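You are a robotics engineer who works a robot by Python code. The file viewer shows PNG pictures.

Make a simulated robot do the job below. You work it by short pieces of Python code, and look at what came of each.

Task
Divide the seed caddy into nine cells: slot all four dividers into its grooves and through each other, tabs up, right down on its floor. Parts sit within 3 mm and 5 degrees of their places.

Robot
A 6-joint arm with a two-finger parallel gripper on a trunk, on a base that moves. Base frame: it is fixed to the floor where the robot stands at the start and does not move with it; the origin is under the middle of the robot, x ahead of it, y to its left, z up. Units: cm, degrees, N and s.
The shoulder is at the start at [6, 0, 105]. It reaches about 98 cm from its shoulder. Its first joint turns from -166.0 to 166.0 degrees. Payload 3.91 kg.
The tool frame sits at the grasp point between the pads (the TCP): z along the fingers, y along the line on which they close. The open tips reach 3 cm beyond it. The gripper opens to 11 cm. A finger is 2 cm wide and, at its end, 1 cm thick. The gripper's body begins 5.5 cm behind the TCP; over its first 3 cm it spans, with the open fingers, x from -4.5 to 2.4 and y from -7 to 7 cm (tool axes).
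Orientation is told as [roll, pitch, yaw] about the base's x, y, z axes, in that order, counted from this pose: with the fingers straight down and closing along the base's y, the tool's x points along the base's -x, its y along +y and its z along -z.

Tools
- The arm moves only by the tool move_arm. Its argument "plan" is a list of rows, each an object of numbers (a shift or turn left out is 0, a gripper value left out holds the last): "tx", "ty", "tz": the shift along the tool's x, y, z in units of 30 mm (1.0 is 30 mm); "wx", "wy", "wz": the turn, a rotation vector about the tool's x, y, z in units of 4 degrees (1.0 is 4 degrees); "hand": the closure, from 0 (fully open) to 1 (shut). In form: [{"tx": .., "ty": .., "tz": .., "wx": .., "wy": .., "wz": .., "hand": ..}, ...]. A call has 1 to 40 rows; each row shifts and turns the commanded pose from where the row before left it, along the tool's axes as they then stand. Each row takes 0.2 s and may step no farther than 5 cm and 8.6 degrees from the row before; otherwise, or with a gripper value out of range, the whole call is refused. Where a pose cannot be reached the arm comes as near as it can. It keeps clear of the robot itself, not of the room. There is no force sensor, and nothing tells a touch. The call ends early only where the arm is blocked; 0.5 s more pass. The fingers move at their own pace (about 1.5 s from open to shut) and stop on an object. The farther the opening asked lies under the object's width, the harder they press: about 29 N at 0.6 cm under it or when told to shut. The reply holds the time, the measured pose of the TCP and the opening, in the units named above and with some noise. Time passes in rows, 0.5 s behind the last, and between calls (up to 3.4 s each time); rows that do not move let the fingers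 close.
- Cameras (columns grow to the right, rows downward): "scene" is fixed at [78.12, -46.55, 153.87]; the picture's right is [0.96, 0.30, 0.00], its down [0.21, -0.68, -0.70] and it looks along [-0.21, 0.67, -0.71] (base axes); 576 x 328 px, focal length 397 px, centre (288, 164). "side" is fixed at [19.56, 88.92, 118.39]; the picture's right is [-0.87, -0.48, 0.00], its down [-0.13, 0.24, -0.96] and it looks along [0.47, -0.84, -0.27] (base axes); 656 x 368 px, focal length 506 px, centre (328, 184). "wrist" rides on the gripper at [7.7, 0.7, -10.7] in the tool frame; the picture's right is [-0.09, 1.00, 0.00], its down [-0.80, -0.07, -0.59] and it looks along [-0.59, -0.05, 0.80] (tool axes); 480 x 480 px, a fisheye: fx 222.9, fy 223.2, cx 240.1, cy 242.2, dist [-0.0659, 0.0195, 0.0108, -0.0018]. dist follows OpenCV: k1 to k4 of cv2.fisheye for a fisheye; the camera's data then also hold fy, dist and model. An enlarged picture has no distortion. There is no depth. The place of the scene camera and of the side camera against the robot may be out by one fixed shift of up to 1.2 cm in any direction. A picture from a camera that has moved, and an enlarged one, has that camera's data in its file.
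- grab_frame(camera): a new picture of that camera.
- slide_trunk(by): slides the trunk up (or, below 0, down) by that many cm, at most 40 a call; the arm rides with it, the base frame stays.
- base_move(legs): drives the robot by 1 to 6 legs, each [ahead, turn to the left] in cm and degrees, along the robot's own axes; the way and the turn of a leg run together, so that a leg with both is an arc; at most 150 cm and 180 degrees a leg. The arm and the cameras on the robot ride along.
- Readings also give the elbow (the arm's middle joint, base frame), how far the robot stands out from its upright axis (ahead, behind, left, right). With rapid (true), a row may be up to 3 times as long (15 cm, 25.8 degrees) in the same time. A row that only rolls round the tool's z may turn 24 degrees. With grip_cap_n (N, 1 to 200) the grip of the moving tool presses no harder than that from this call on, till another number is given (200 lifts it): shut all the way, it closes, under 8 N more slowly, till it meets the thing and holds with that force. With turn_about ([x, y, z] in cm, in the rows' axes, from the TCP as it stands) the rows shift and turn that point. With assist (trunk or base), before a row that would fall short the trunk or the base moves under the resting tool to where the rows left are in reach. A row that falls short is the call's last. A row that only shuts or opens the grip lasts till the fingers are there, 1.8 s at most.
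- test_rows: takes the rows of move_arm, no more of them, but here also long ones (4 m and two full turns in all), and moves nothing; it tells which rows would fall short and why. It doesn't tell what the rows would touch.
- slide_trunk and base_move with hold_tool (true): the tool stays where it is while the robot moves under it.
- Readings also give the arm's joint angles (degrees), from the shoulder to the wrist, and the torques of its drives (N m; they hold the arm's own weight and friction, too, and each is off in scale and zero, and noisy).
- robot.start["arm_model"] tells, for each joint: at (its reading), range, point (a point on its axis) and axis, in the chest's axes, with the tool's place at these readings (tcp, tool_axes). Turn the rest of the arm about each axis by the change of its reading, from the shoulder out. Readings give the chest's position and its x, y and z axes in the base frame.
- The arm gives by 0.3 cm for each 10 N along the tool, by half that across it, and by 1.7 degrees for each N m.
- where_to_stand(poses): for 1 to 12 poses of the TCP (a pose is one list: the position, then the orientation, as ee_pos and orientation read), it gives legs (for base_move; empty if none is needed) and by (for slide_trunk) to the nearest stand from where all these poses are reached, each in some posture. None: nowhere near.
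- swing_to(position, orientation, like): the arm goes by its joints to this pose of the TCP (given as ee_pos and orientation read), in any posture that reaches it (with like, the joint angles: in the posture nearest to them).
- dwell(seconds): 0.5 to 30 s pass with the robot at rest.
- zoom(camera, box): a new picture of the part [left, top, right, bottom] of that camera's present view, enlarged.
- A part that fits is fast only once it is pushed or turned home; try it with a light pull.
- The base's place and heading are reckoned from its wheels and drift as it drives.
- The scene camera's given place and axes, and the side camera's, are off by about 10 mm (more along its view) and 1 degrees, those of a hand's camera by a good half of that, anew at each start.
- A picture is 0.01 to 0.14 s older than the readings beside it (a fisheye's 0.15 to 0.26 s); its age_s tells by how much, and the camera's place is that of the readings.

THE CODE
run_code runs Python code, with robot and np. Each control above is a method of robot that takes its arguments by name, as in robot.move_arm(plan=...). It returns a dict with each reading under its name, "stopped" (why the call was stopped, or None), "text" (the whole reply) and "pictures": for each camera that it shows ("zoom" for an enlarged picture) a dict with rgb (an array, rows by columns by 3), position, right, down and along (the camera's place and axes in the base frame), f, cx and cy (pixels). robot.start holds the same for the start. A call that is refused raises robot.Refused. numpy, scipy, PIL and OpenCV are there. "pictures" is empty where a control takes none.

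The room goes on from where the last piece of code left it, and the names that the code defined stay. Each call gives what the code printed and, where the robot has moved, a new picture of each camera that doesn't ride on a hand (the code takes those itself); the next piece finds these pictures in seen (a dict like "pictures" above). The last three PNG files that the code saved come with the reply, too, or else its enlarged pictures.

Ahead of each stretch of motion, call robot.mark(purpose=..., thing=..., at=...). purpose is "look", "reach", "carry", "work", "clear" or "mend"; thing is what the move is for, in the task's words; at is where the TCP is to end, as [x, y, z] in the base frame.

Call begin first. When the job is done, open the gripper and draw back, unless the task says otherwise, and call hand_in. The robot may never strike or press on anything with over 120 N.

Request:
begin()

```text
The code runs in /workdir/runs/start0.
t: 0.0
ee_pos: [42.22, 7.69, 110.83]
orientation: [0.1, -0.1, -0.1]
finger_gap: 10.99
joint angles: [-12.0, -1.9, 0.0, 119.3, 0.0, 62.5, 12.0]
joint torques: [-0.49, -12.33, -0.29, -8.48, 0.08, 0.29, 0.12]
elbow: [8.28, 0.47, 145.19]
trunk travel left (down, up): [-47.5, 13.5]
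robot x, y, heading: [-0.24, -0.32, -0.1]
stands out: [47.2, 26.0, 26.3, 26.3]
chest position: [0.06, 0.03, 104.95]
chest axes: [[1.0, 0.0, -0.0001], [0.0, 1.0, 0.0], [0.0001, 0.0, 1.0]]
at 0 s; pictures: scene, side
```

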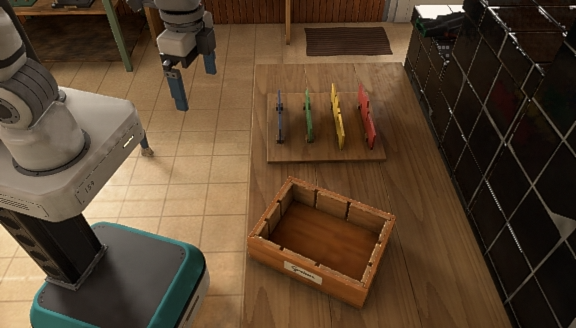

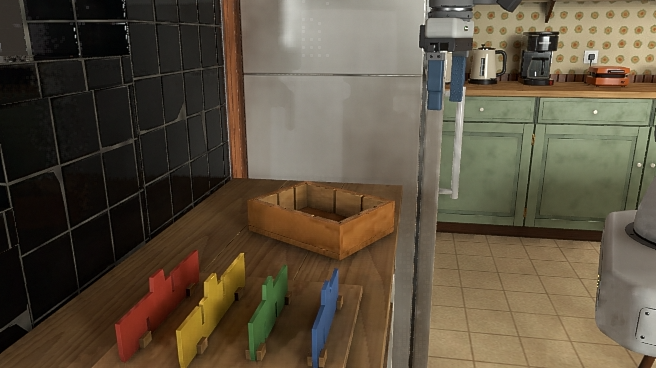

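```python
import numpy as np, cv2
from PIL import Image
print(robot.start.keys())
for k,v in robot.start.items():
    if k!='pictures' and k!='text': print(k, v)
for k,v in robot.start['pictures'].items():
    print(k, {a:b for a,b in v.items() if a!='rgb'})
z1=robot.zoom(camera='scene', box=[255,70,399,170])
z2=robot.zoom(camera='scene', box=[235,165,411,320])
z3=robot.zoom(camera='side', box=[100,230,370,368])
for z in (z1,z2,z3):
    print(z['text']); print({a:b for a,b in z['pictures']['zoom'].items() if a!='rgb'}, z['pictures']['zoom']['rgb'].shape)
```

```text
dict_keys(['stopped', 'text', 't', 'ee_pos', 'orientation', 'finger_gap', 'joint angles', 'joint torques', 'elbow', 'trunk travel left (down, up)', 'robot x, y, heading', 'stands out', 'chest position', 'chest axes', 'pictures', 'arm_model'])
stopped None
t 0.0
ee_pos [42.22, 7.69, 110.83]
orientation [0.1, -0.1, -0.1]
finger_gap 10.99
joint angles [-12.0, -1.9, 0.0, 119.3, 0.0, 62.5, 12.0]
joint torques [-0.49, -12.33, -0.29, -8.48, 0.08, 0.29, 0.12]
elbow [8.28, 0.47, 145.19]
trunk travel left (down, up) [-47.5, 13.5]
robot x, y, heading [-0.24, -0.32, -0.1]
stands out [47.2, 26.0, 26.3, 26.3]
chest position [0.06, 0.03, 104.95]
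chest axes [[1.0, 0.0, -0.0001], [0.0, 1.0, 0.0], [0.0001, 0.0, 1.0]]
arm_model {'at': [-11.99, -1.86, 0.0, 119.32, 0.0, 62.54, 11.99], 'range': [[-164.0, 164.0], [-84.0, 118.0], [0.0, 0.0], [2.0, 147.0], [-164.0, 164.0], [-115.0, 115.0], [-172.0, 172.0]], 'point': [[6.0, 0.0, -15.98], [5.99, 0.0, 0.02], [5.61, -0.08, 12.01], [8.42, 0.51, 40.12], [20.4, 3.06, 38.01], [42.24, 7.69, 26.42], [42.24, 7.69, 19.42]], 'axis': [[0.0001, 0.0, -1.0], [-0.2078, 0.9782, 0.0], [0.0, 0.0, 0.0], [-0.2078, 0.9782, 0.0], [0.868, 0.1844, -0.461], [-0.2078, 0.9782, 0.0], [0.0001, 0.0, -1.0]], 'slides': [False, False, False, False, False, False, False], 'tcp': [42.24, 7.7, 5.92], 'tool_axes': [[-1.0, -0.0001, -0.0001], [-0.0001, 1.0, 0.0], [0.0001, 0.0, -1.0]]}
scene {'position': array([ 78.12, -46.55, 153.87]), 'right': array([0.9552, 0.2961, 0.    ]), 'down': array([ 0.2111, -0.6808, -0.7014]), 'along': array([-0.2077,  0.6699, -0.7128]), 'f': 396.8, 'cx': 288.0, 'cy': 164.0, 'age_s': 0.034}
wrist {'position': array([ 34.4 ,   8.35, 121.58]), 'right': array([8.620e-02, 9.962e-01, 7.000e-04]), 'down': array([ 0.801 , -0.0697,  0.5946]), 'along': array([ 0.5924, -0.0508, -0.804 ]), 'f': 222.9, 'cx': 240.1, 'cy': 242.2, 'fy': 223.2, 'dist': array([-0.0659,  0.0195,  0.0108, -0.0018]), 'model': 'fisheye', 'age_s': 0.243}
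side {'position': array([ 19.56,  88.92, 118.39]), 'right': array([-0.8749, -0.4843,  0.    ]), 'down': array([-0.132 ,  0.2385, -0.9621]), 'along': array([ 0.466 , -0.8417, -0.2726]), 'f': 505.5, 'cx': 328.0, 'cy': 184.0, 'age_s': 0.045}
3.28 times; it has an f, cx and cy of its own
{'position': array([ 78.12, -46.55, 153.87]), 'right': array([0.9552, 0.2961, 0.    ]), 'down': array([ 0.2111, -0.6808, -0.7014]), 'along': array([-0.2077,  0.6699, -0.7128]), 'f': 1301.4, 'cx': 160.1, 'cy': 308.3, 'age_s': 0.034} (328, 576, 3)
2.12 times; it has an f, cx and cy of its own
{'position': array([ 78.12, -46.55, 153.87]), 'right': array([0.9552, 0.2961, 0.    ]), 'down': array([ 0.2111, -0.6808, -0.7014]), 'along': array([-0.2077,  0.6699, -0.7128]), 'f': 839.6, 'cx': 213.9, 'cy': -2.1, 'age_s': 0.034} (328, 576, 3)
2.43 times; it has an f, cx and cy of its own
{'position': array([ 19.56,  88.92, 118.39]), 'right': array([-0.8749, -0.4843,  0.    ]), 'down': array([-0.132 ,  0.2385, -0.9621]), 'along': array([ 0.466 , -0.8417, -0.2726]), 'f': 1228.3, 'cx': 554.0, 'cy': -79.1, 'age_s': 0.045} (368, 656, 3)
at 0 s; pictures: 002_zoom.png, 003_zoom.png, 004_zoom.png
```

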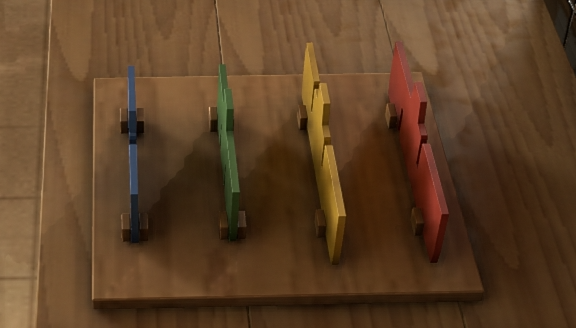

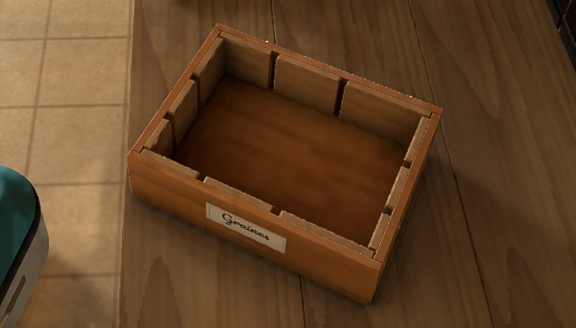

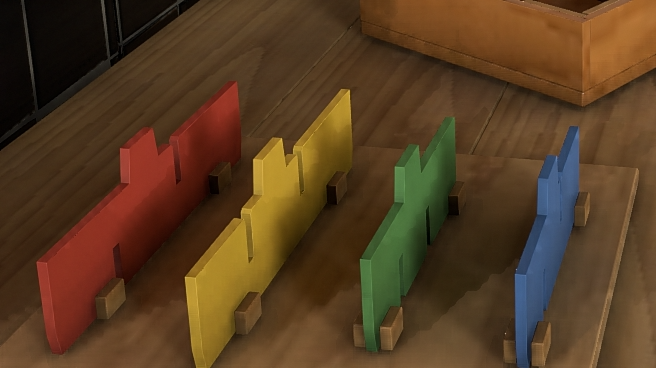

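```python
import os
print(os.getcwd(), os.listdir('.'))
P={}
def zz(name,cam,box):
    z=robot.zoom(camera=cam, box=box)['pictures']['zoom']
    P[name]=z
    Image.fromarray(z['rgb']).save(name+'.png')
    return z
def gf(name,cam):
    r=robot.grab_frame(camera=cam)
    z=r['pictures'][cam]
    P[name]=z
    Image.fromarray(z['rgb']).save(name+'.png')
    return z
def big(name,s=2,box=None,out=None):
    im=Image.fromarray(P[name]['rgb'])
    if box: im=im.crop(box)
    im=im.resize((int(im.width*s),int(im.height*s)),Image.BICUBIC)
    im.save(out or (name+'_big.png'))
gf('w0','wrist'); 
zz('sideA','side',[105,240,255,368])
zz('sideB','side',[235,255,355,368])
big('w0',2);big('sideA',2);big('sideB',2)
```

```text
/workdir/runs/start0 ['now.json', '.link', '.new', '.mark', '.shown', 'printed.txt', 'pics']
at 0 s; pictures: w0_big.png, sideA_big.png, sideB_big.png
```

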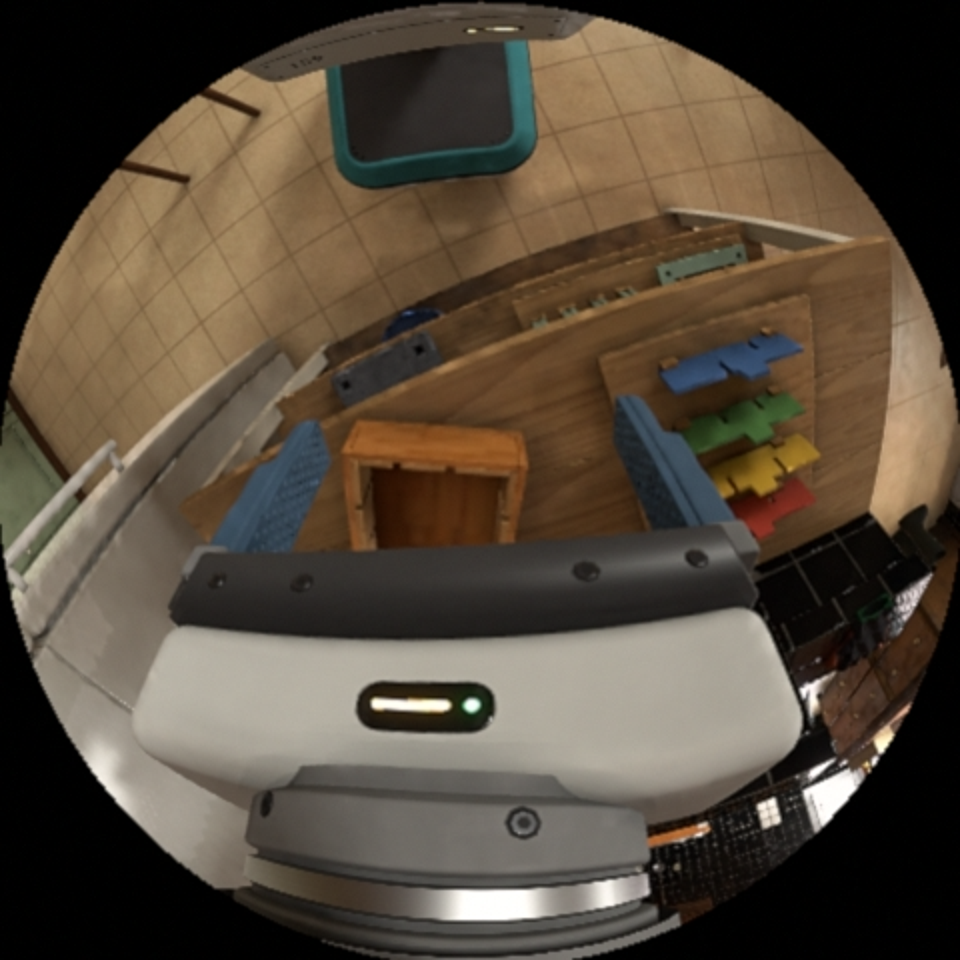

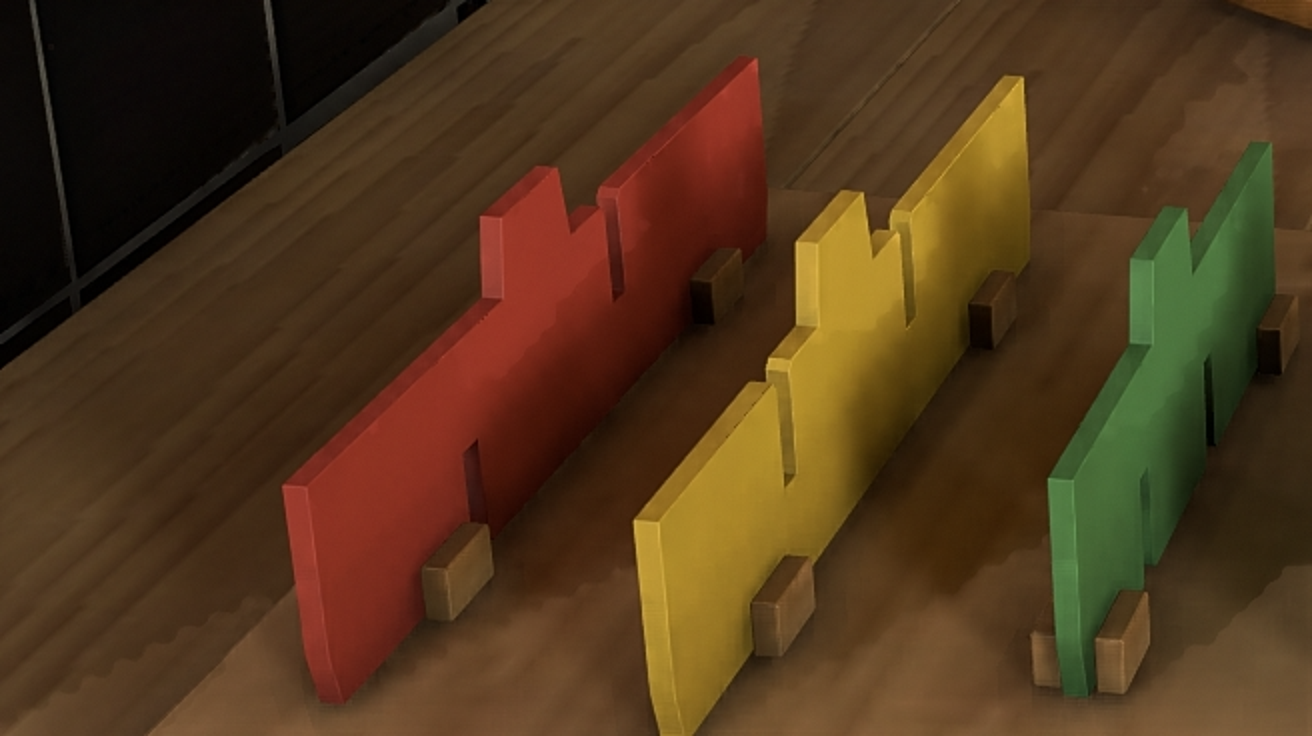

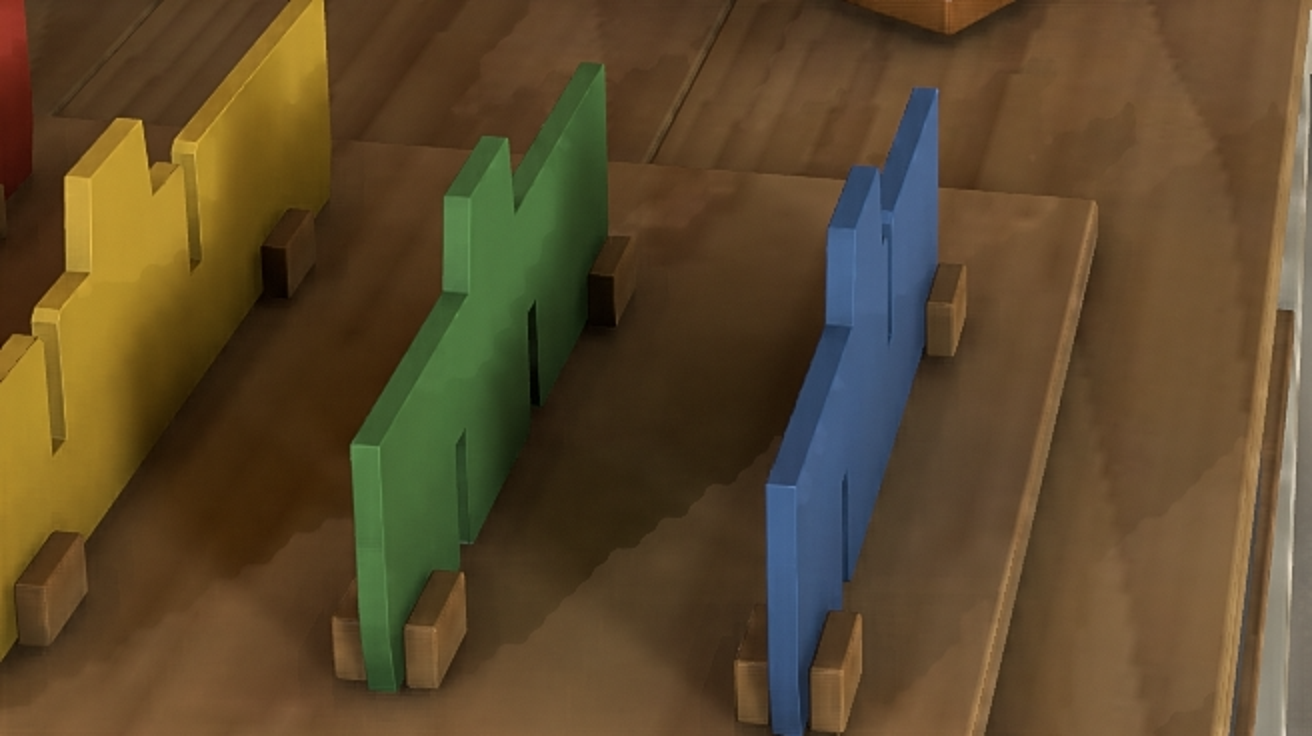

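```python
zz('cadS','scene',[240,170,405,315])
zz('cadSide','side',[240,172,404,264])
zz('cadW','wrist',[160,190,280,290])
big('cadS',2.4);big('cadSide',2);big('cadW',2)
print(P['cadW']['rgb'].shape,{a:b for a,b in P['cadW'].items() if a!='rgb'})
```

```text
(480, 480, 3) {'position': array([ 34.4 ,   8.35, 121.58]), 'right': array([8.620e-02, 9.962e-01, 7.000e-04]), 'down': array([ 0.801 , -0.0697,  0.5946]), 'along': array([ 0.5924, -0.0508, -0.804 ]), 'f': 837.0, 'cx': 324.5, 'cy': 248.9, 'age_s': 0.243}
at 0 s; pictures: cadS_big.png, cadSide_big.png, cadW_big.png
```

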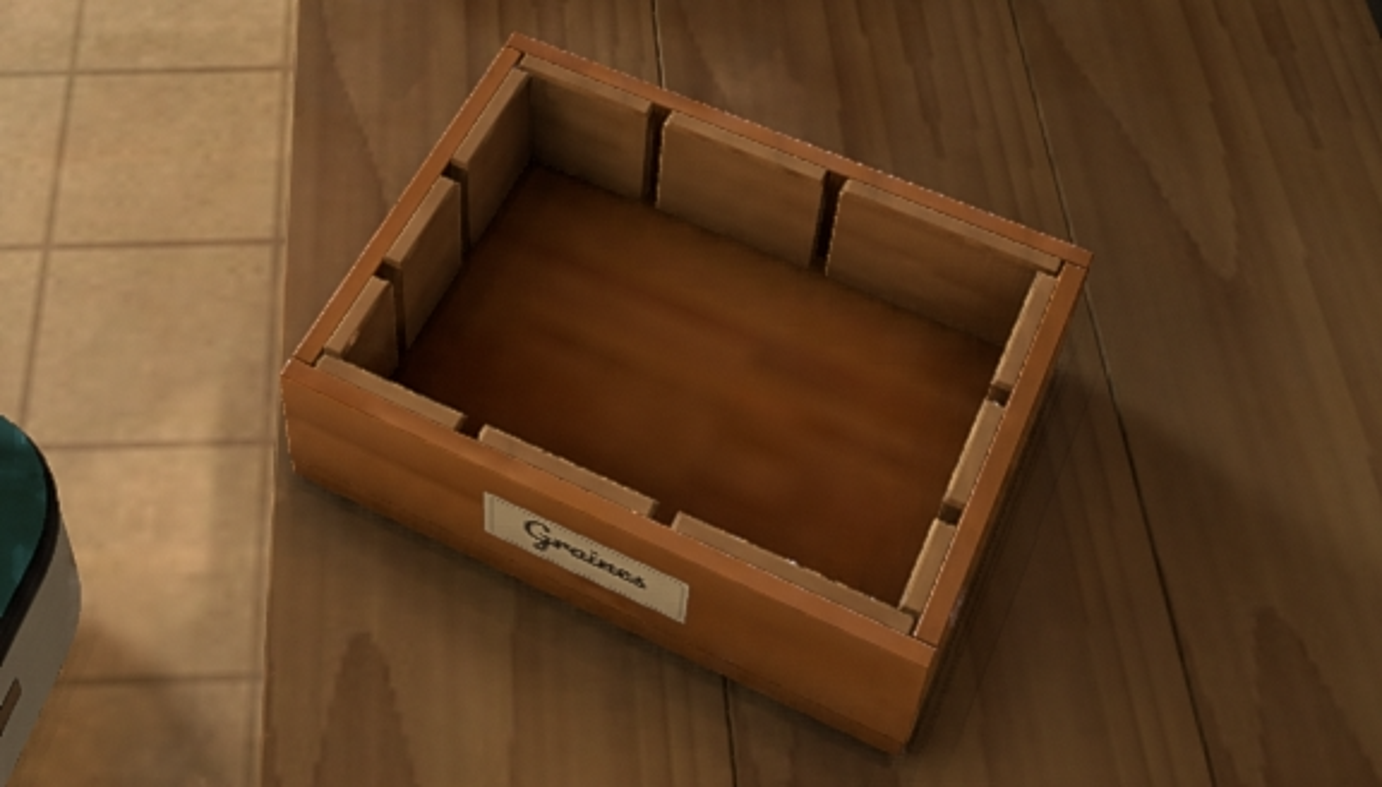

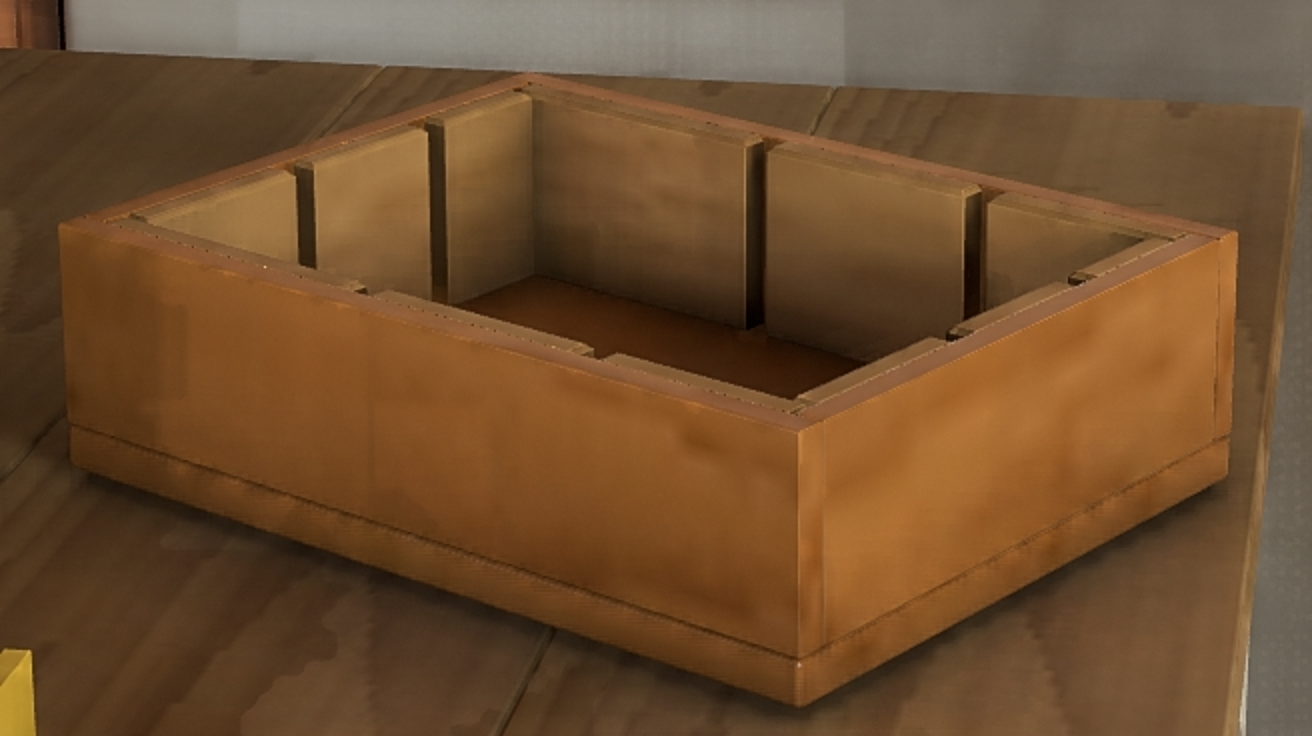

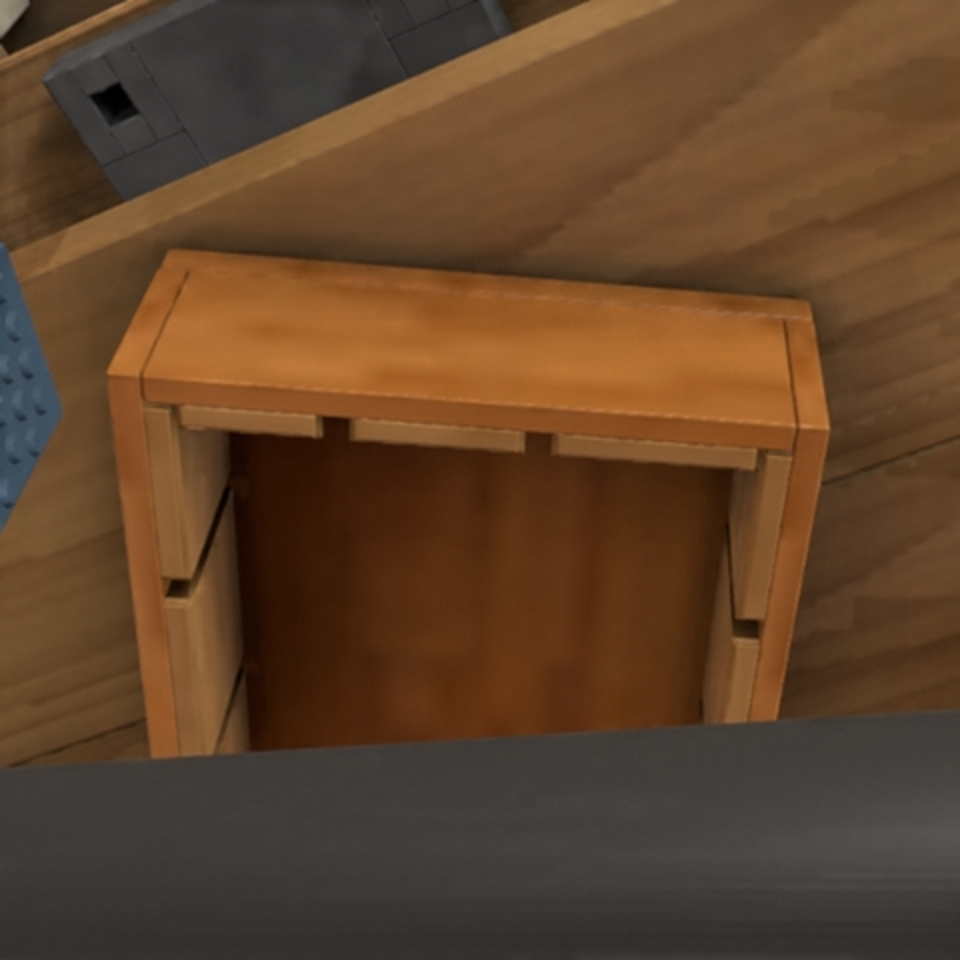

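```python
from scipy.spatial.transform import Rotation as Rot
from scipy.optimize import least_squares
def ray(p,u,v,s=1):
    u=u/s; v=v/s
    d=p['right']*(u-p['cx'])/p['f']+p['down']*(v-p['cy'])/p.get('fy',p['f'])+p['along']
    return p['position'],d/np.linalg.norm(d)
def tri(rs):
    A=np.zeros((3,3));b=np.zeros(3)
    for o,d in rs:
        M=np.eye(3)-np.outer(d,d);A+=M;b+=M@o
    x=np.linalg.solve(A,b)
    return x,[round(float(np.linalg.norm(np.cross(x-o,d))),2) for o,d in rs]
def onz(r,z):
    o,d=r; return o+d*(z-o[2])/d[2]
S=lambda u,v:ray(P['cadS'],u,v,2.4)
D=lambda u,v:ray(P['cadSide'],u,v,2)
W=lambda u,v:ray(P['cadW'],u,v,2)
np.set_printoptions(precision=2,suppress=True,linewidth=160)
print('A',tri([S(513,33),D(802,432),W(829,430)]),tri([S(513,33),D(802,432)]))
print('B',tri([S(1092,252),D(59,224)]))
print('C',tri([S(936,648),D(526,74)]))
print('D',tri([S(283,372),D(1238,232),W(108,375)]),tri([S(283,372),D(1238,232)]))
print('Ab',tri([D(802,706),W(808,301)]))
print('Db',tri([S(294,470),D(1227,476),W(169,250)]))
zz('rackS','scene',[262,78,390,166]); big('rackS',2.4)
zz('rackW','wrist',[310,150,420,275]); big('rackW',2.4)
print({a:b for a,b in P['rackW'].items() if a!='rgb'})
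```

```text
A (array([59.58, 11.94, 86.13]), [1.26, 0.27, 1.22]) (array([59.56, 13.07, 86.29]), [0.47, 0.47])
B (array([84.35,  8.33, 86.3 ]), [0.68, 0.68])
C (array([81.12, -9.84, 86.36]), [0.75, 0.75])
D (array([56.23, -6.32, 86.17]), [0.94, 0.13, 0.97]) (array([56.44, -5.67, 86.18]), [0.38, 0.38])
Ab (array([59.77, 10.99, 78.44]), [0.32, 0.32])
Db (array([56.25, -6.34, 79.39]), [0.88, 0.2, 0.95])
{'position': array([ 34.4 ,   8.35, 121.58]), 'right': array([0.09, 1.  , 0.  ]), 'down': array([ 0.8 , -0.07,  0.59]), 'along': array([ 0.59, -0.05, -0.8 ]), 'f': 537.6, 'cx': -177.0, 'cy': 353.2, 'age_s': 0.243}
at 0 s; pictures: rackS_big.png, rackW.png, rackW_big.png
```

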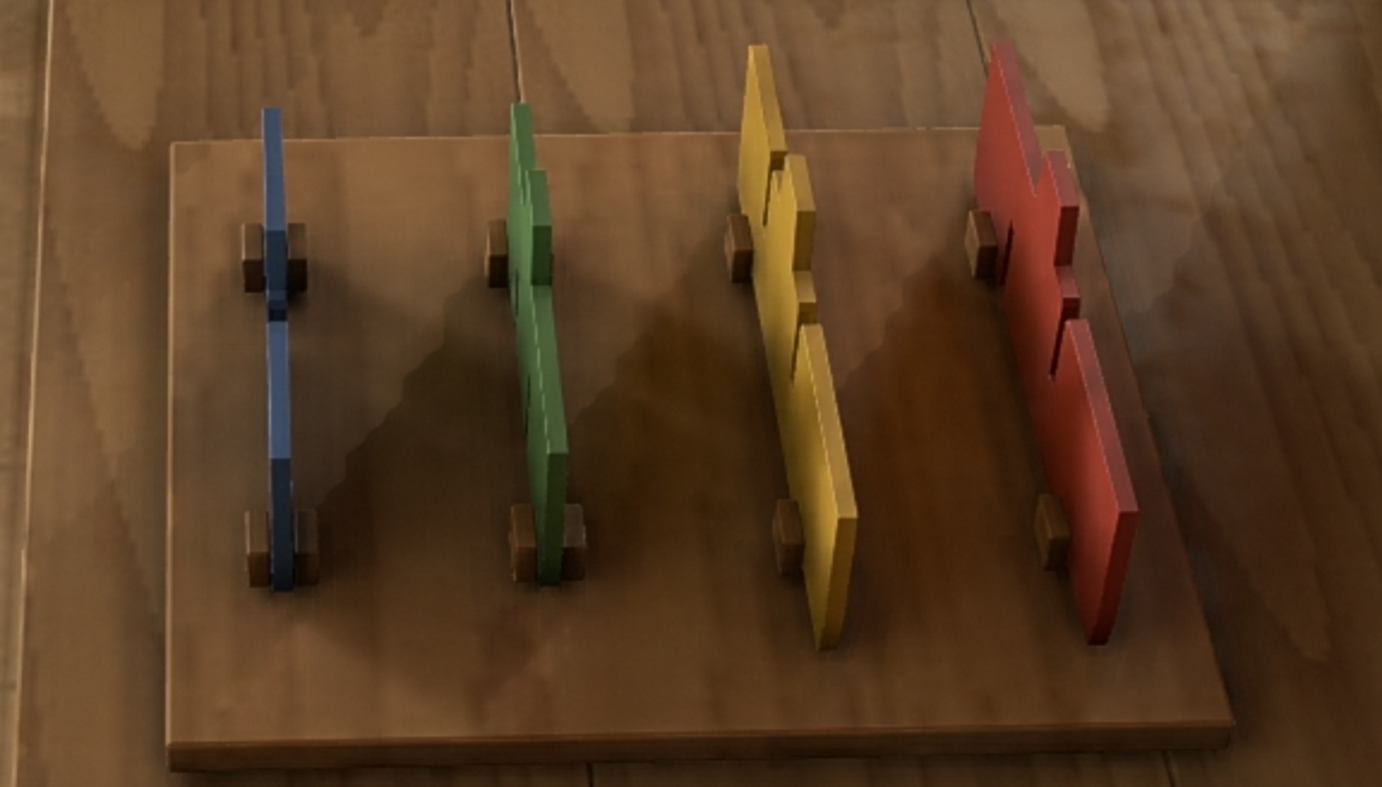

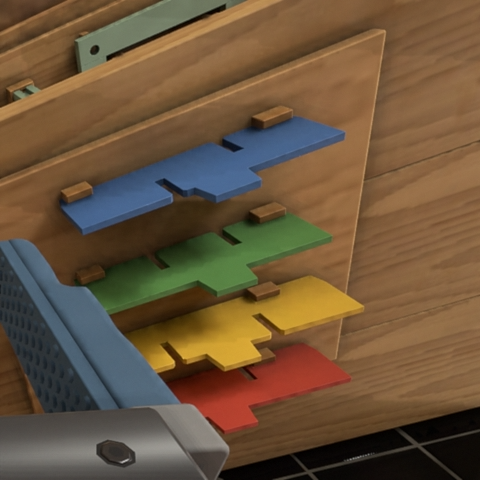

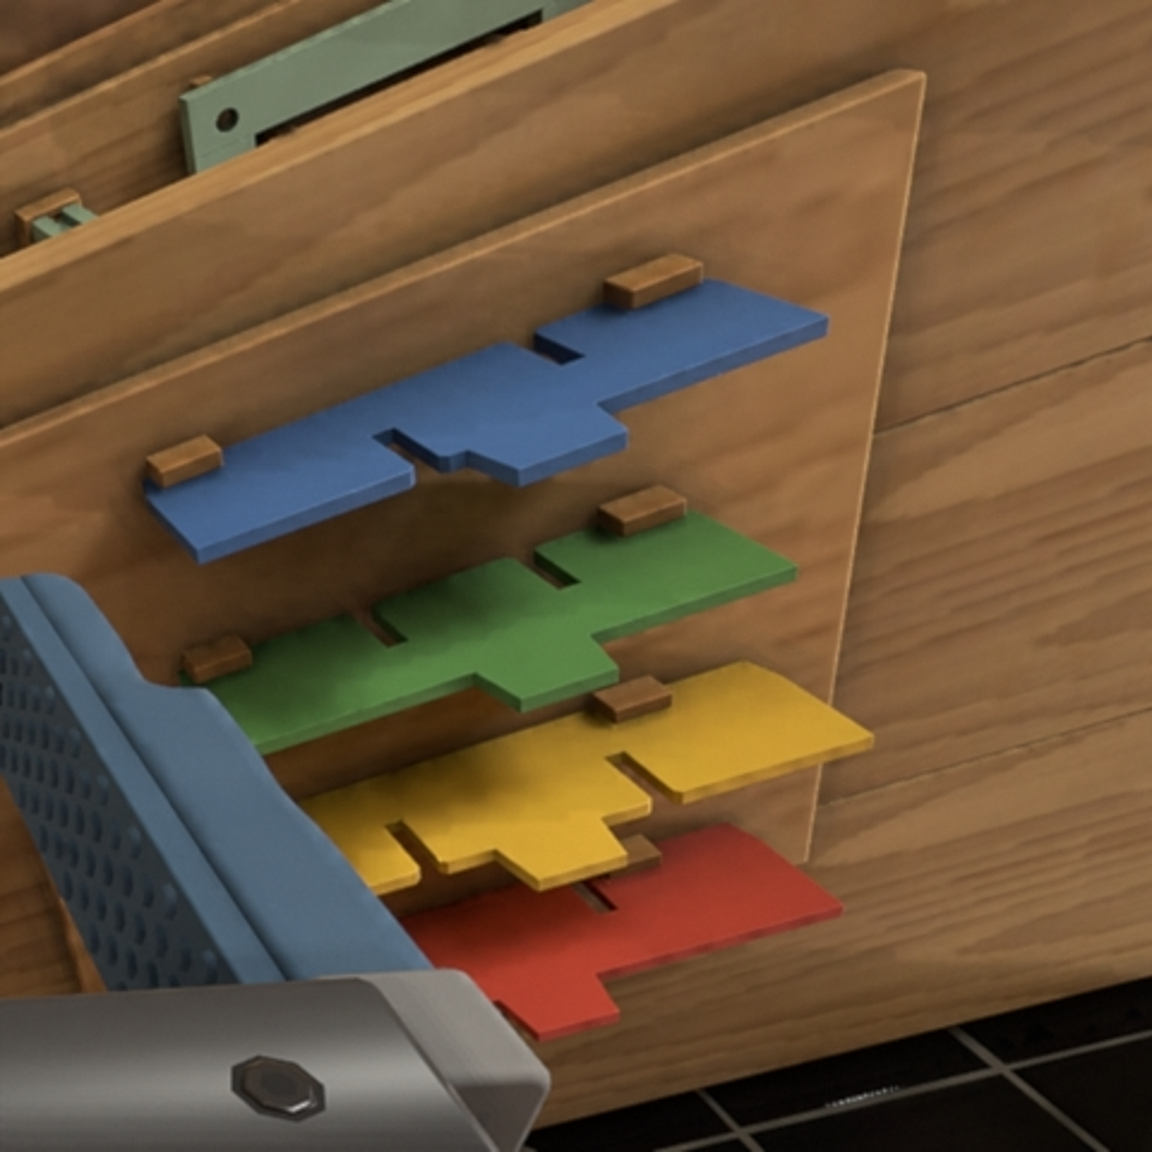

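```python
src=r'''
import numpy as np, cv2
from scipy.spatial.transform import Rotation as Rot
from scipy.optimize import least_squares
from PIL import Image, ImageDraw
R0=np.diag([-1.,1.,-1.])
def toolR(o): return Rot.from_euler('xyz',o,degrees=True).as_matrix()@R0
def Rz(a):
    a=np.radians(a);c,s=np.cos(a),np.sin(a);return np.array([[c,-s,0],[s,c,0],[0,0,1.]])
def camRt(p,par):
    R=np.stack([p['right'],p['down'],p['along']],1)
    U,_,Vt=np.linalg.svd(R);R=U@Vt
    c=p['cam']
    dt=np.array([par[c+'_t%d'%i] for i in range(3)]);dr=np.array([par[c+'_r%d'%i] for i in range(3)])
    t=p['position']+R@dt
    R=R@Rot.from_rotvec(np.radians(dr)).as_matrix()
    k=p.get('st')
    if k is not None and k+'_t0' in par:
        t=t+np.array([par[k+'_t%d'%i] for i in range(3)])
        R=Rot.from_rotvec(np.radians([par[k+'_r%d'%i] for i in range(3)])).as_matrix()@R
    return R,t
def proj(p,par,X,Rt=None):
    R,t=Rt or camRt(p,par)
    Y=(np.atleast_2d(X)-t)@R
    if p.get('model')=='fisheye':
        r=np.hypot(Y[:,0],Y[:,1]);th=np.arctan2(r,Y[:,2]);k=p['dist']
        td=th*(1+k[0]*th**2+k[1]*th**4+k[2]*th**6+k[3]*th**8)
        return np.stack([p['f']*td*Y[:,0]/r+p['cx'],p['fy']*td*Y[:,1]/r+p['cy']],1)
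    return np.stack([p['f']*Y[:,0]/Y[:,2]+p['cx'],p.get('fy',p['f'])*Y[:,1]/Y[:,2]+p['cy']],1)
def cray(p,par,u,v,s=1):
    R,t=camRt(p,par)
    d=R@np.array([(u/s-p['cx'])/p['f'],(v/s-p['cy'])/p.get('fy',p['f']),1]);return t,d/np.linalg.norm(d)
'''
open('lib.py','w').write(src); exec(src)
for n in P: P[n]['cam']={'w':'wrist'}.get(n[0]) or ('wrist' if n.endswith('W') else 'scene' if n.endswith('S') else 'side')
print({n:P[n]['cam'] for n in P})
par={};prior={}
for c,(st,sr) in dict(scene=(1.2,1.0),side=(1.2,1.0),wrist=(0.4,0.5)).items():
    for i in range(3):
        par[c+'_t%d'%i]=0;prior[c+'_t%d'%i]=(0,st);par[c+'_r%d'%i]=0;prior[c+'_r%d'%i]=(0,sr)
par.update(cx=70,cy=1,cyaw=-10,cz=86,L=25,W=19,cH=7.5)
for k,(x,y) in dict(b=(50,33),g=(56,35),y=(62,37),r=(68,39)).items():
    par.update({k+'x':x,k+'y':y,k+'yaw':107,k+'s0':-3,k+'s1':3,k+'tab':0})
par.update(dz=86,Ll=23,Ls=17,th=0.6,tw=3.5,tH=2.5,sd=3,sw=0.8)
def cad(par,u,v,z): return np.array([par['cx'],par['cy'],par['cz']])+Rz(par['cyaw'])@np.array([u,v,z])
def div(par,k,s,n,z): # s along (toward +y), n toward the robot (+), z from top edge
    return np.array([par[k+'x'],par[k+'y'],par['dz']])+Rz(par[k+'yaw'])@np.array([s,n,z])
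def dl(par,k): return par['Ll' if k in 'yr' else 'Ls']
obs=[]
def O(pic,s,f,u,v,w=1): obs.append((pic,f,np.array([u,v])/s,w))
cA=lambda q:cad(q,-q['L']/2,q['W']/2,0);cB=lambda q:cad(q,q['L']/2,q['W']/2,0);cC=lambda q:cad(q,q['L']/2,-q['W']/2,0);cD=lambda q:cad(q,-q['L']/2,-q['W']/2,0)
dn=lambda f:(lambda q:f(q)-[0,0,q['cH']])
for f,a,b in [(cA,(513,33),(802,432)),(cB,(1092,252),(59,224)),(cC,(936,648),(526,74)),(cD,(283,372),(1238,232))]:
    O('cadS',2.4,f,*a);O('cadSide',2,f,*b)
O('cadW',2,cA,829,430);O('cadW',2,cD,108,375);O('cadW',2,dn(cA),808,301);O('cadW',2,dn(cD),169,250)
O('cadSide',2,dn(cA),802,706);O('cadSide',2,dn(cD),1227,476);O('cadSide',2,dn(cB),71,466);O('cadS',2.4,dn(cD),294,470);O('cadS',2.4,dn(cC),906,752)
def end(k,e,n=1): return lambda q:div(q,k,e*dl(q,k)/2,n*q['th']/2,0)
def tab(k,e,top): return lambda q:div(q,k,q[k+'tab']+e*q['tw']/2,q['th']/2,top*q['tH'])
def slot(k,i,e): return lambda q:div(q,k,q[k+'s%d'%i]+e*q['sw']/2,q['th']/2,-q['sd'])
w=lambda f,*a:O('rackW',2.4,f,*a)
w(end('b',-1),199,549);w(end('b',1),828,318);w(tab('b',-1,1),519,471);w(tab('b',1,1),626,433);w(tab('b',-1,0),468,452);w(tab('b',1,0),597,403)
w(slot('b',0,-1),373,437);w(slot('b',0,1),393,429);w(slot('b',1,-1),565,364);w(slot('b',1,1),585,354)
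w(end('g',1),797,567);w(tab('g',-1,1),522,697);w(tab('g',1,1),618,668);w(tab('g',-1,0),474,674);w(tab('g',1,0),591,636)
w(slot('g',0,-1),388,645);w(slot('g',0,1),407,638);w(slot('g',1,-1),562,588);w(slot('g',1,1),580,581)
w(end('y',1),874,736);w(tab('y',-1,1),540,881);w(tab('y',1,1),626,855);w(tab('y',-1,0),496,851);w(tab('y',1,0),603,818)
w(slot('y',0,-1),386,825);w(slot('y',0,1),402,820);w(slot('y',1,-1),606,757);w(slot('y',1,1),624,752)
w(end('r',1),842,905);w(tab('r',-1,1),540,1035);w(tab('r',1,1),618,1013);w(tab('r',1,0),597,975);w(slot('r',1,-1),600,912);w(slot('r',1,1),616,907)
a=lambda f,*x:O('sideA',2,f,*x)
a(end('r',1),308,487);a(end('r',1,-1),284,486);a(end('r',-1),758,58);a(tab('r',1,1),499,217);a(tab('r',-1,1),557,168);a(tab('r',1,0),502,298);a(tab('r',-1,0),570,233)
a(slot('r',0,1),613,301);a(slot('r',0,-1),623,294);a(slot('r',1,-1),478,440);a(slot('r',1,1),463,449)
a(end('y',1),660,520);a(end('y',1,-1),635,520);a(end('y',-1),1023,77);a(tab('y',1,1),818,241);a(tab('y',-1,1),864,192);a(tab('y',1,0),818,327);a(tab('y',-1,0),872,259)
a(slot('y',1,1),785,488);a(slot('y',1,-1),796,476);a(slot('y',0,1),907,328);a(slot('y',0,-1),914,319)
b=lambda f,*x:O('sideB',2,f,*x)
b(end('g',1),379,446);b(end('g',1,-1),351,445);b(end('g',-1),604,65);b(tab('g',1,1),468,197);b(tab('g',-1,1),508,138);b(tab('g',1,0),468,293);b(tab('g',-1,0),514,213)
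b(slot('g',1,1),456,441);b(slot('g',1,-1),466,428);b(slot('g',0,1),528,309);b(slot('g',0,-1),535,300)
b(end('b',1),795,486);b(end('b',1,-1),767,484);b(end('b',-1),938,89);b(tab('b',1,1),855,228);b(tab('b',-1,1),879,168);b(tab('b',1,0),853,325);b(slot('b',1,1),842,483);b(slot('b',1,-1),848,471)
s=lambda f,*x:O('rackS',2.4,f,*x)
for k,pts in dict(b=[(262,109),(280,109),(271,458),(290,458)],g=[(511,104),(528,103),(549,453),(567,453)],y=[(748,45),(766,44),(839,518),(858,517)],r=[(993,43),(1010,43),(1119,513),(1137,512)]).items():
    s(end(k,1),*pts[0]);s(end(k,1,-1),*pts[1]);s(end(k,-1),*pts[2]);s(end(k,-1,-1),*pts[3])
def solve(par,free,obs,extra=None,loss='soft_l1'):
    def res(x):
        q=dict(par);q.update(zip(free,x));r=[];C={}
        for pic,f,uv,w_ in obs:
            if pic not in C:C[pic]=camRt(P[pic],q)
            r+=list((proj(P[pic],q,f(q),C[pic])[0]-uv)*w_)
        r+=[(q[k]-prior[k][0])/prior[k][1] for k in free if k in prior]
        if extra: r+=list(extra(q))
        return np.array(r)
    s_=least_squares(res,[par[k] for k in free],loss=loss)
    q=dict(par);q.update(zip(free,s_.x))
    cov=np.linalg.pinv(s_.jac.T@s_.jac)
    return q,s_,dict(zip(free,np.sqrt(np.diag(cov))))
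par,sol,sd=solve(par,list(par),obs)
print(np.sqrt(np.mean(sol.fun**2)),np.abs(sol.fun).max())
print(' '.join('%s=%.2f(%.2f)'%(k,par[k],sd[k]) for k in par))
```

```text
{'w0': 'wrist', 'sideA': 'side', 'sideB': 'side', 'cadS': 'scene', 'cadSide': 'side', 'cadW': 'wrist', 'rackS': 'scene', 'rackW': 'wrist'}
1.1895716415771098 6.703166229341889
scene_t0=-1.12(0.74) scene_r0=-0.92(0.16) scene_t1=1.38(0.63) scene_r1=0.20(0.31) scene_t2=0.35(0.90) scene_r2=0.02(0.30) side_t0=0.21(0.68) side_r0=-0.32(0.10) side_t1=0.38(0.55) side_r1=-0.04(0.37) side_t2=-0.22(0.93) side_r2=0.16(0.13) wrist_t0=0.06(0.38) wrist_r0=0.18(0.23) wrist_t1=0.18(0.42) wrist_r1=0.06(0.26) wrist_t2=-0.04(0.38) wrist_r2=-0.16(0.31) cx=70.70(0.60) cy=-0.44(0.48) cyaw=-9.82(0.39) cz=84.51(0.63) L=25.24(0.30) W=19.04(0.23) cH=6.94(0.09) bx=49.80(0.47) by=34.45(0.49) byaw=108.92(0.40) bs0=-1.83(0.07) bs1=3.69(0.07) btab=0.94(0.07) gx=57.46(0.51) gy=37.09(0.52) gyaw=108.90(0.40) gs0=-1.86(0.07) gs1=3.60(0.08) gtab=0.93(0.08) yx=65.12(0.56) yy=39.71(0.55) yyaw=109.02(0.39) ys0=-2.34(0.07) ys1=5.33(0.09) ytab=1.42(0.08) rx=72.79(0.63) ry=42.32(0.59) ryaw=108.87(0.40) rs0=-2.28(0.09) rs1=5.27(0.09) rtab=1.52(0.07) dz=83.98(0.63) Ll=23.21(0.28) Ls=17.09(0.21) th=0.55(0.02) tw=3.04(0.07) tH=2.07(0.05) sd=2.79(0.04) sw=0.57(0.04)
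at 0 s; pictures: none, as the robot has not moved
```

```python
for i,(pic,f,uv,w_) in enumerate(obs):
    e=proj(P[pic],par,f(par))[0]-uv
    if np.abs(e).max()>1.5: print(i,pic,uv,e)
def cadloc(X,q=None):
    q=q or par
    return Rz(q['cyaw']).T@(X-np.array([q['cx'],q['cy'],q['cz']]))
for nm,(u,v) in dict(a=(660,112),b=(835,178),c=(470,428),d=(665,520),e=(450,170),f=(385,272),g=(997,397),h=(950,513)).items():
    print(nm,cadloc(onz(cray(P['cadS'],par,u,v,2.4),par['cz']-0.1)))
for nm,(u,v) in dict(a=(322,416),b=(351,419),c=(525,432),d=(553,434),e=(175,579),f=(177,597),g=(748,619),h=(746,640),i=(143,400),j=(795,450),k=(182,425),l=(755,469)).items():
    print(nm,cadloc(onz(cray(P['cadW'],par,u,v,2),par['cz']-0.1)))
```

```text
4 cadS [390. 270.] [-1.18  6.7 ]
20 rackW [260.83 180.42] [ 4.36 -1.67]
21 rackW [195.   188.33] [ 3.23 -2.08]
22 rackW [248.75 167.92] [-3.3   0.98]
28 rackW [217.5  290.42] [-1.34  1.83]
29 rackW [257.5  278.33] [ 2.99 -0.35]
30 rackW [197.5  280.83] [ 3.22 -1.71]
31 rackW [246.25 265.  ] [-3.24  0.2 ]
37 rackW [225.   367.08] [-2.18  0.34]
38 rackW [260.83 356.25] [ 2.17 -0.55]
39 rackW [206.67 354.58] [ 1.89 -1.77]
40 rackW [251.25 340.83] [-4.2   0.46]
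47 rackW [257.5  422.08] [ 2.81 -0.93]
48 rackW [248.75 406.25] [-2.92 -0.42]
56 sideA [251. 149.] [ 2.17 -0.38]
57 sideA [285.  116.5] [-1.84  3.64]
61 sideA [231.5 224.5] [0.98 2.1 ]
65 sideA [409.  120.5] [-0.82  1.84]
66 sideA [432.  96.] [ 0.6  -1.84]
67 sideA [409.  163.5] [ 2.17 -1.89]
68 sideA [436.  129.5] [-0.73  2.6 ]
77 sideB [254.  69.] [ 0.38 -1.85]
78 sideB [234.  146.5] [ 1.75 -1.63]
79 sideB [257.  106.5] [-1.02  4.1 ]
80 sideB [228.  220.5] [0.21 1.94]
82 sideB [264.  154.5] [0.28 2.26]
87 sideB [427.5 114. ] [-0.63  1.75]
88 sideB [439.5  84. ] [ 0.26 -2.28]
a [-5.31  8.32 -0.1 ]
b [ 2.33  8.36 -0.1 ]
c [-5.38 -8.46 -0.1 ]
d [ 2.44 -8.64 -0.1 ]
e [-11.59   1.72  -0.1 ]
f [-11.49  -3.82  -0.1 ]
g [11.29  1.5  -0.1 ]
h [11.29 -3.83 -0.1 ]
a [-11.78  -3.99  -0.1 ]
b [-11.75  -3.22  -0.1 ]
c [-11.74   1.43  -0.1 ]
d [-11.74   2.18  -0.1 ]
e [-5.77 -8.34 -0.1 ]
f [-5.1  -8.34 -0.1 ]
g [-5.73  8.21 -0.1 ]
h [-4.92  8.25 -0.1 ]
i [-11.87  -8.7   -0.1 ]
j [-11.8    8.74  -0.1 ]
k [-11.16  -7.74  -0.1 ]
l [-11.08   7.74  -0.1 ]
at 0 s; pictures: none, as the robot has not moved
```

```python
def shot(name,cam,box):
    z=robot.zoom(camera=cam, box=[float(b) for b in box])['pictures']['zoom']
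    z=dict(z);z['cam']=cam;P[name]=z
    return z
def save(name,s=2,gain=1.0,out=None,box=None):
    a=np.clip(P[name]['rgb'].astype(float)*gain,0,255).astype(np.uint8)
    im=Image.fromarray(a)
    if box: im=im.crop(box)
    im=im.resize((int(im.width*s),int(im.height*s)),Image.BICUBIC); im.save(out or name+'_big.png')
shot('c1','scene',[262,172,358,226.7]);save('c1',2.4,1.6)
shot('c2','side',[268,175,377,236]);save('c2',2,1.4)
shot('c3','wrist',[168,218,228,278]);save('c3',2.4,1.4)
print([P[n]['f'] for n in ('c1','c2','c3')])
```

```text
[2379.2, 3042.5, 1670.5]
at 0 s; pictures: c1_big.png, c2_big.png, c3_big.png
```

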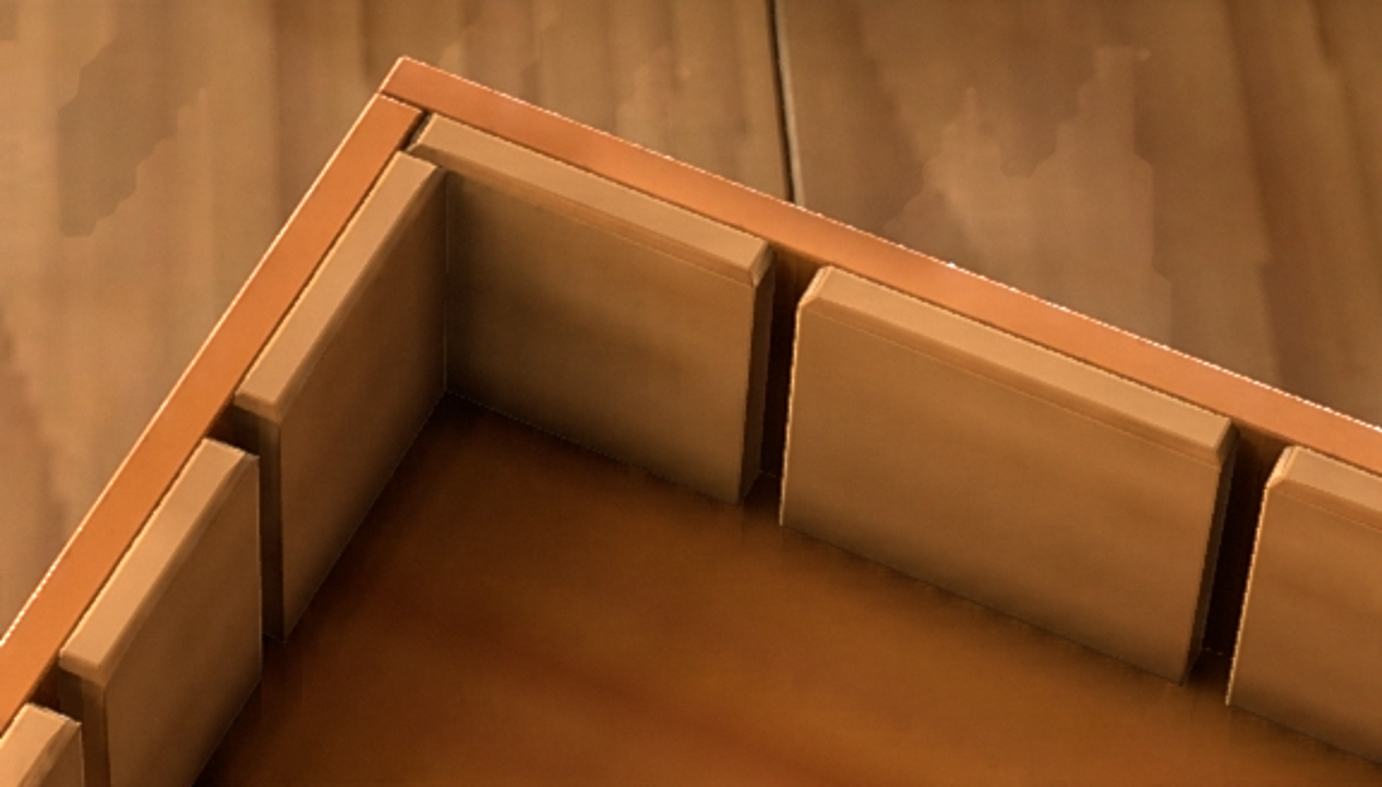

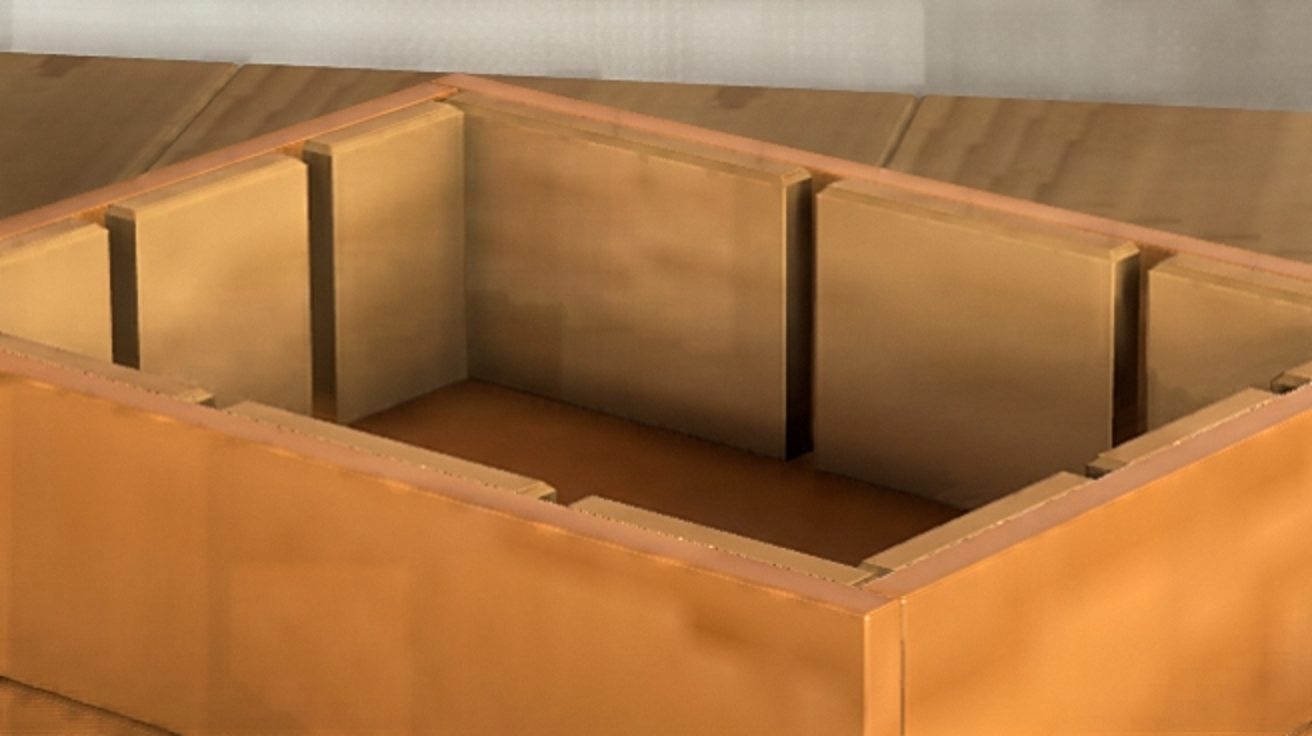

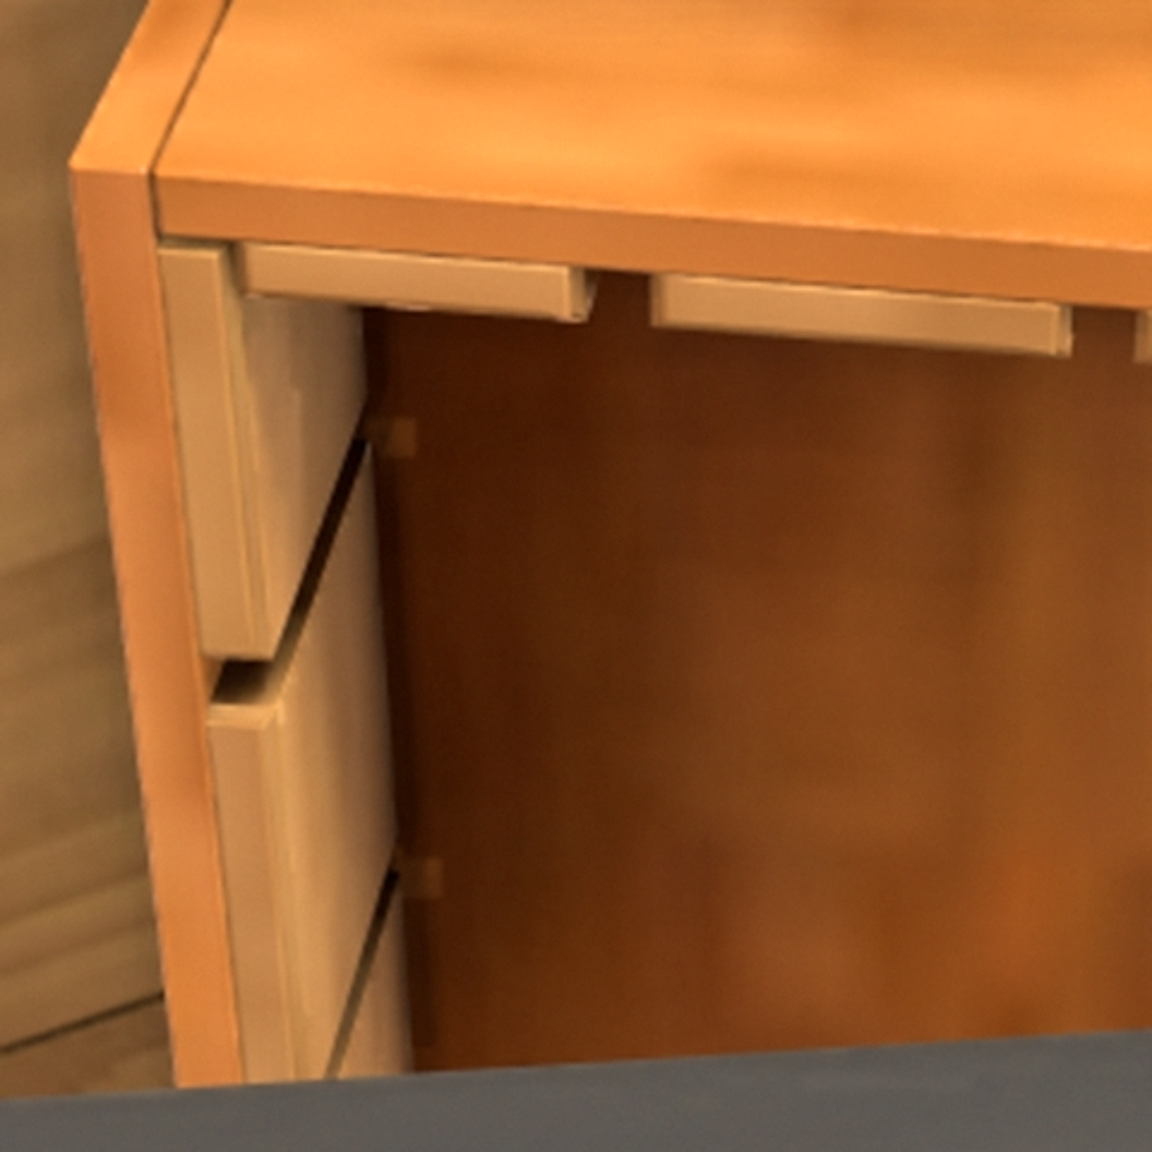

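```python
shot('d1','side',[240,307,349,368]);save('d1',2,1.4)
shot('d2','side',[108,307,217,368]);save('d2',2,1.4)
shot('d3','wrist',[355,158,415,245]);save('d3',2.4,1.2)
print([P[n]['f'] for n in ('d1','d2','d3')])
```

```text
[3042.5, 3042.5, 847.7]
at 0 s; pictures: d1_big.png, d2_big.png, d3_big.png
```

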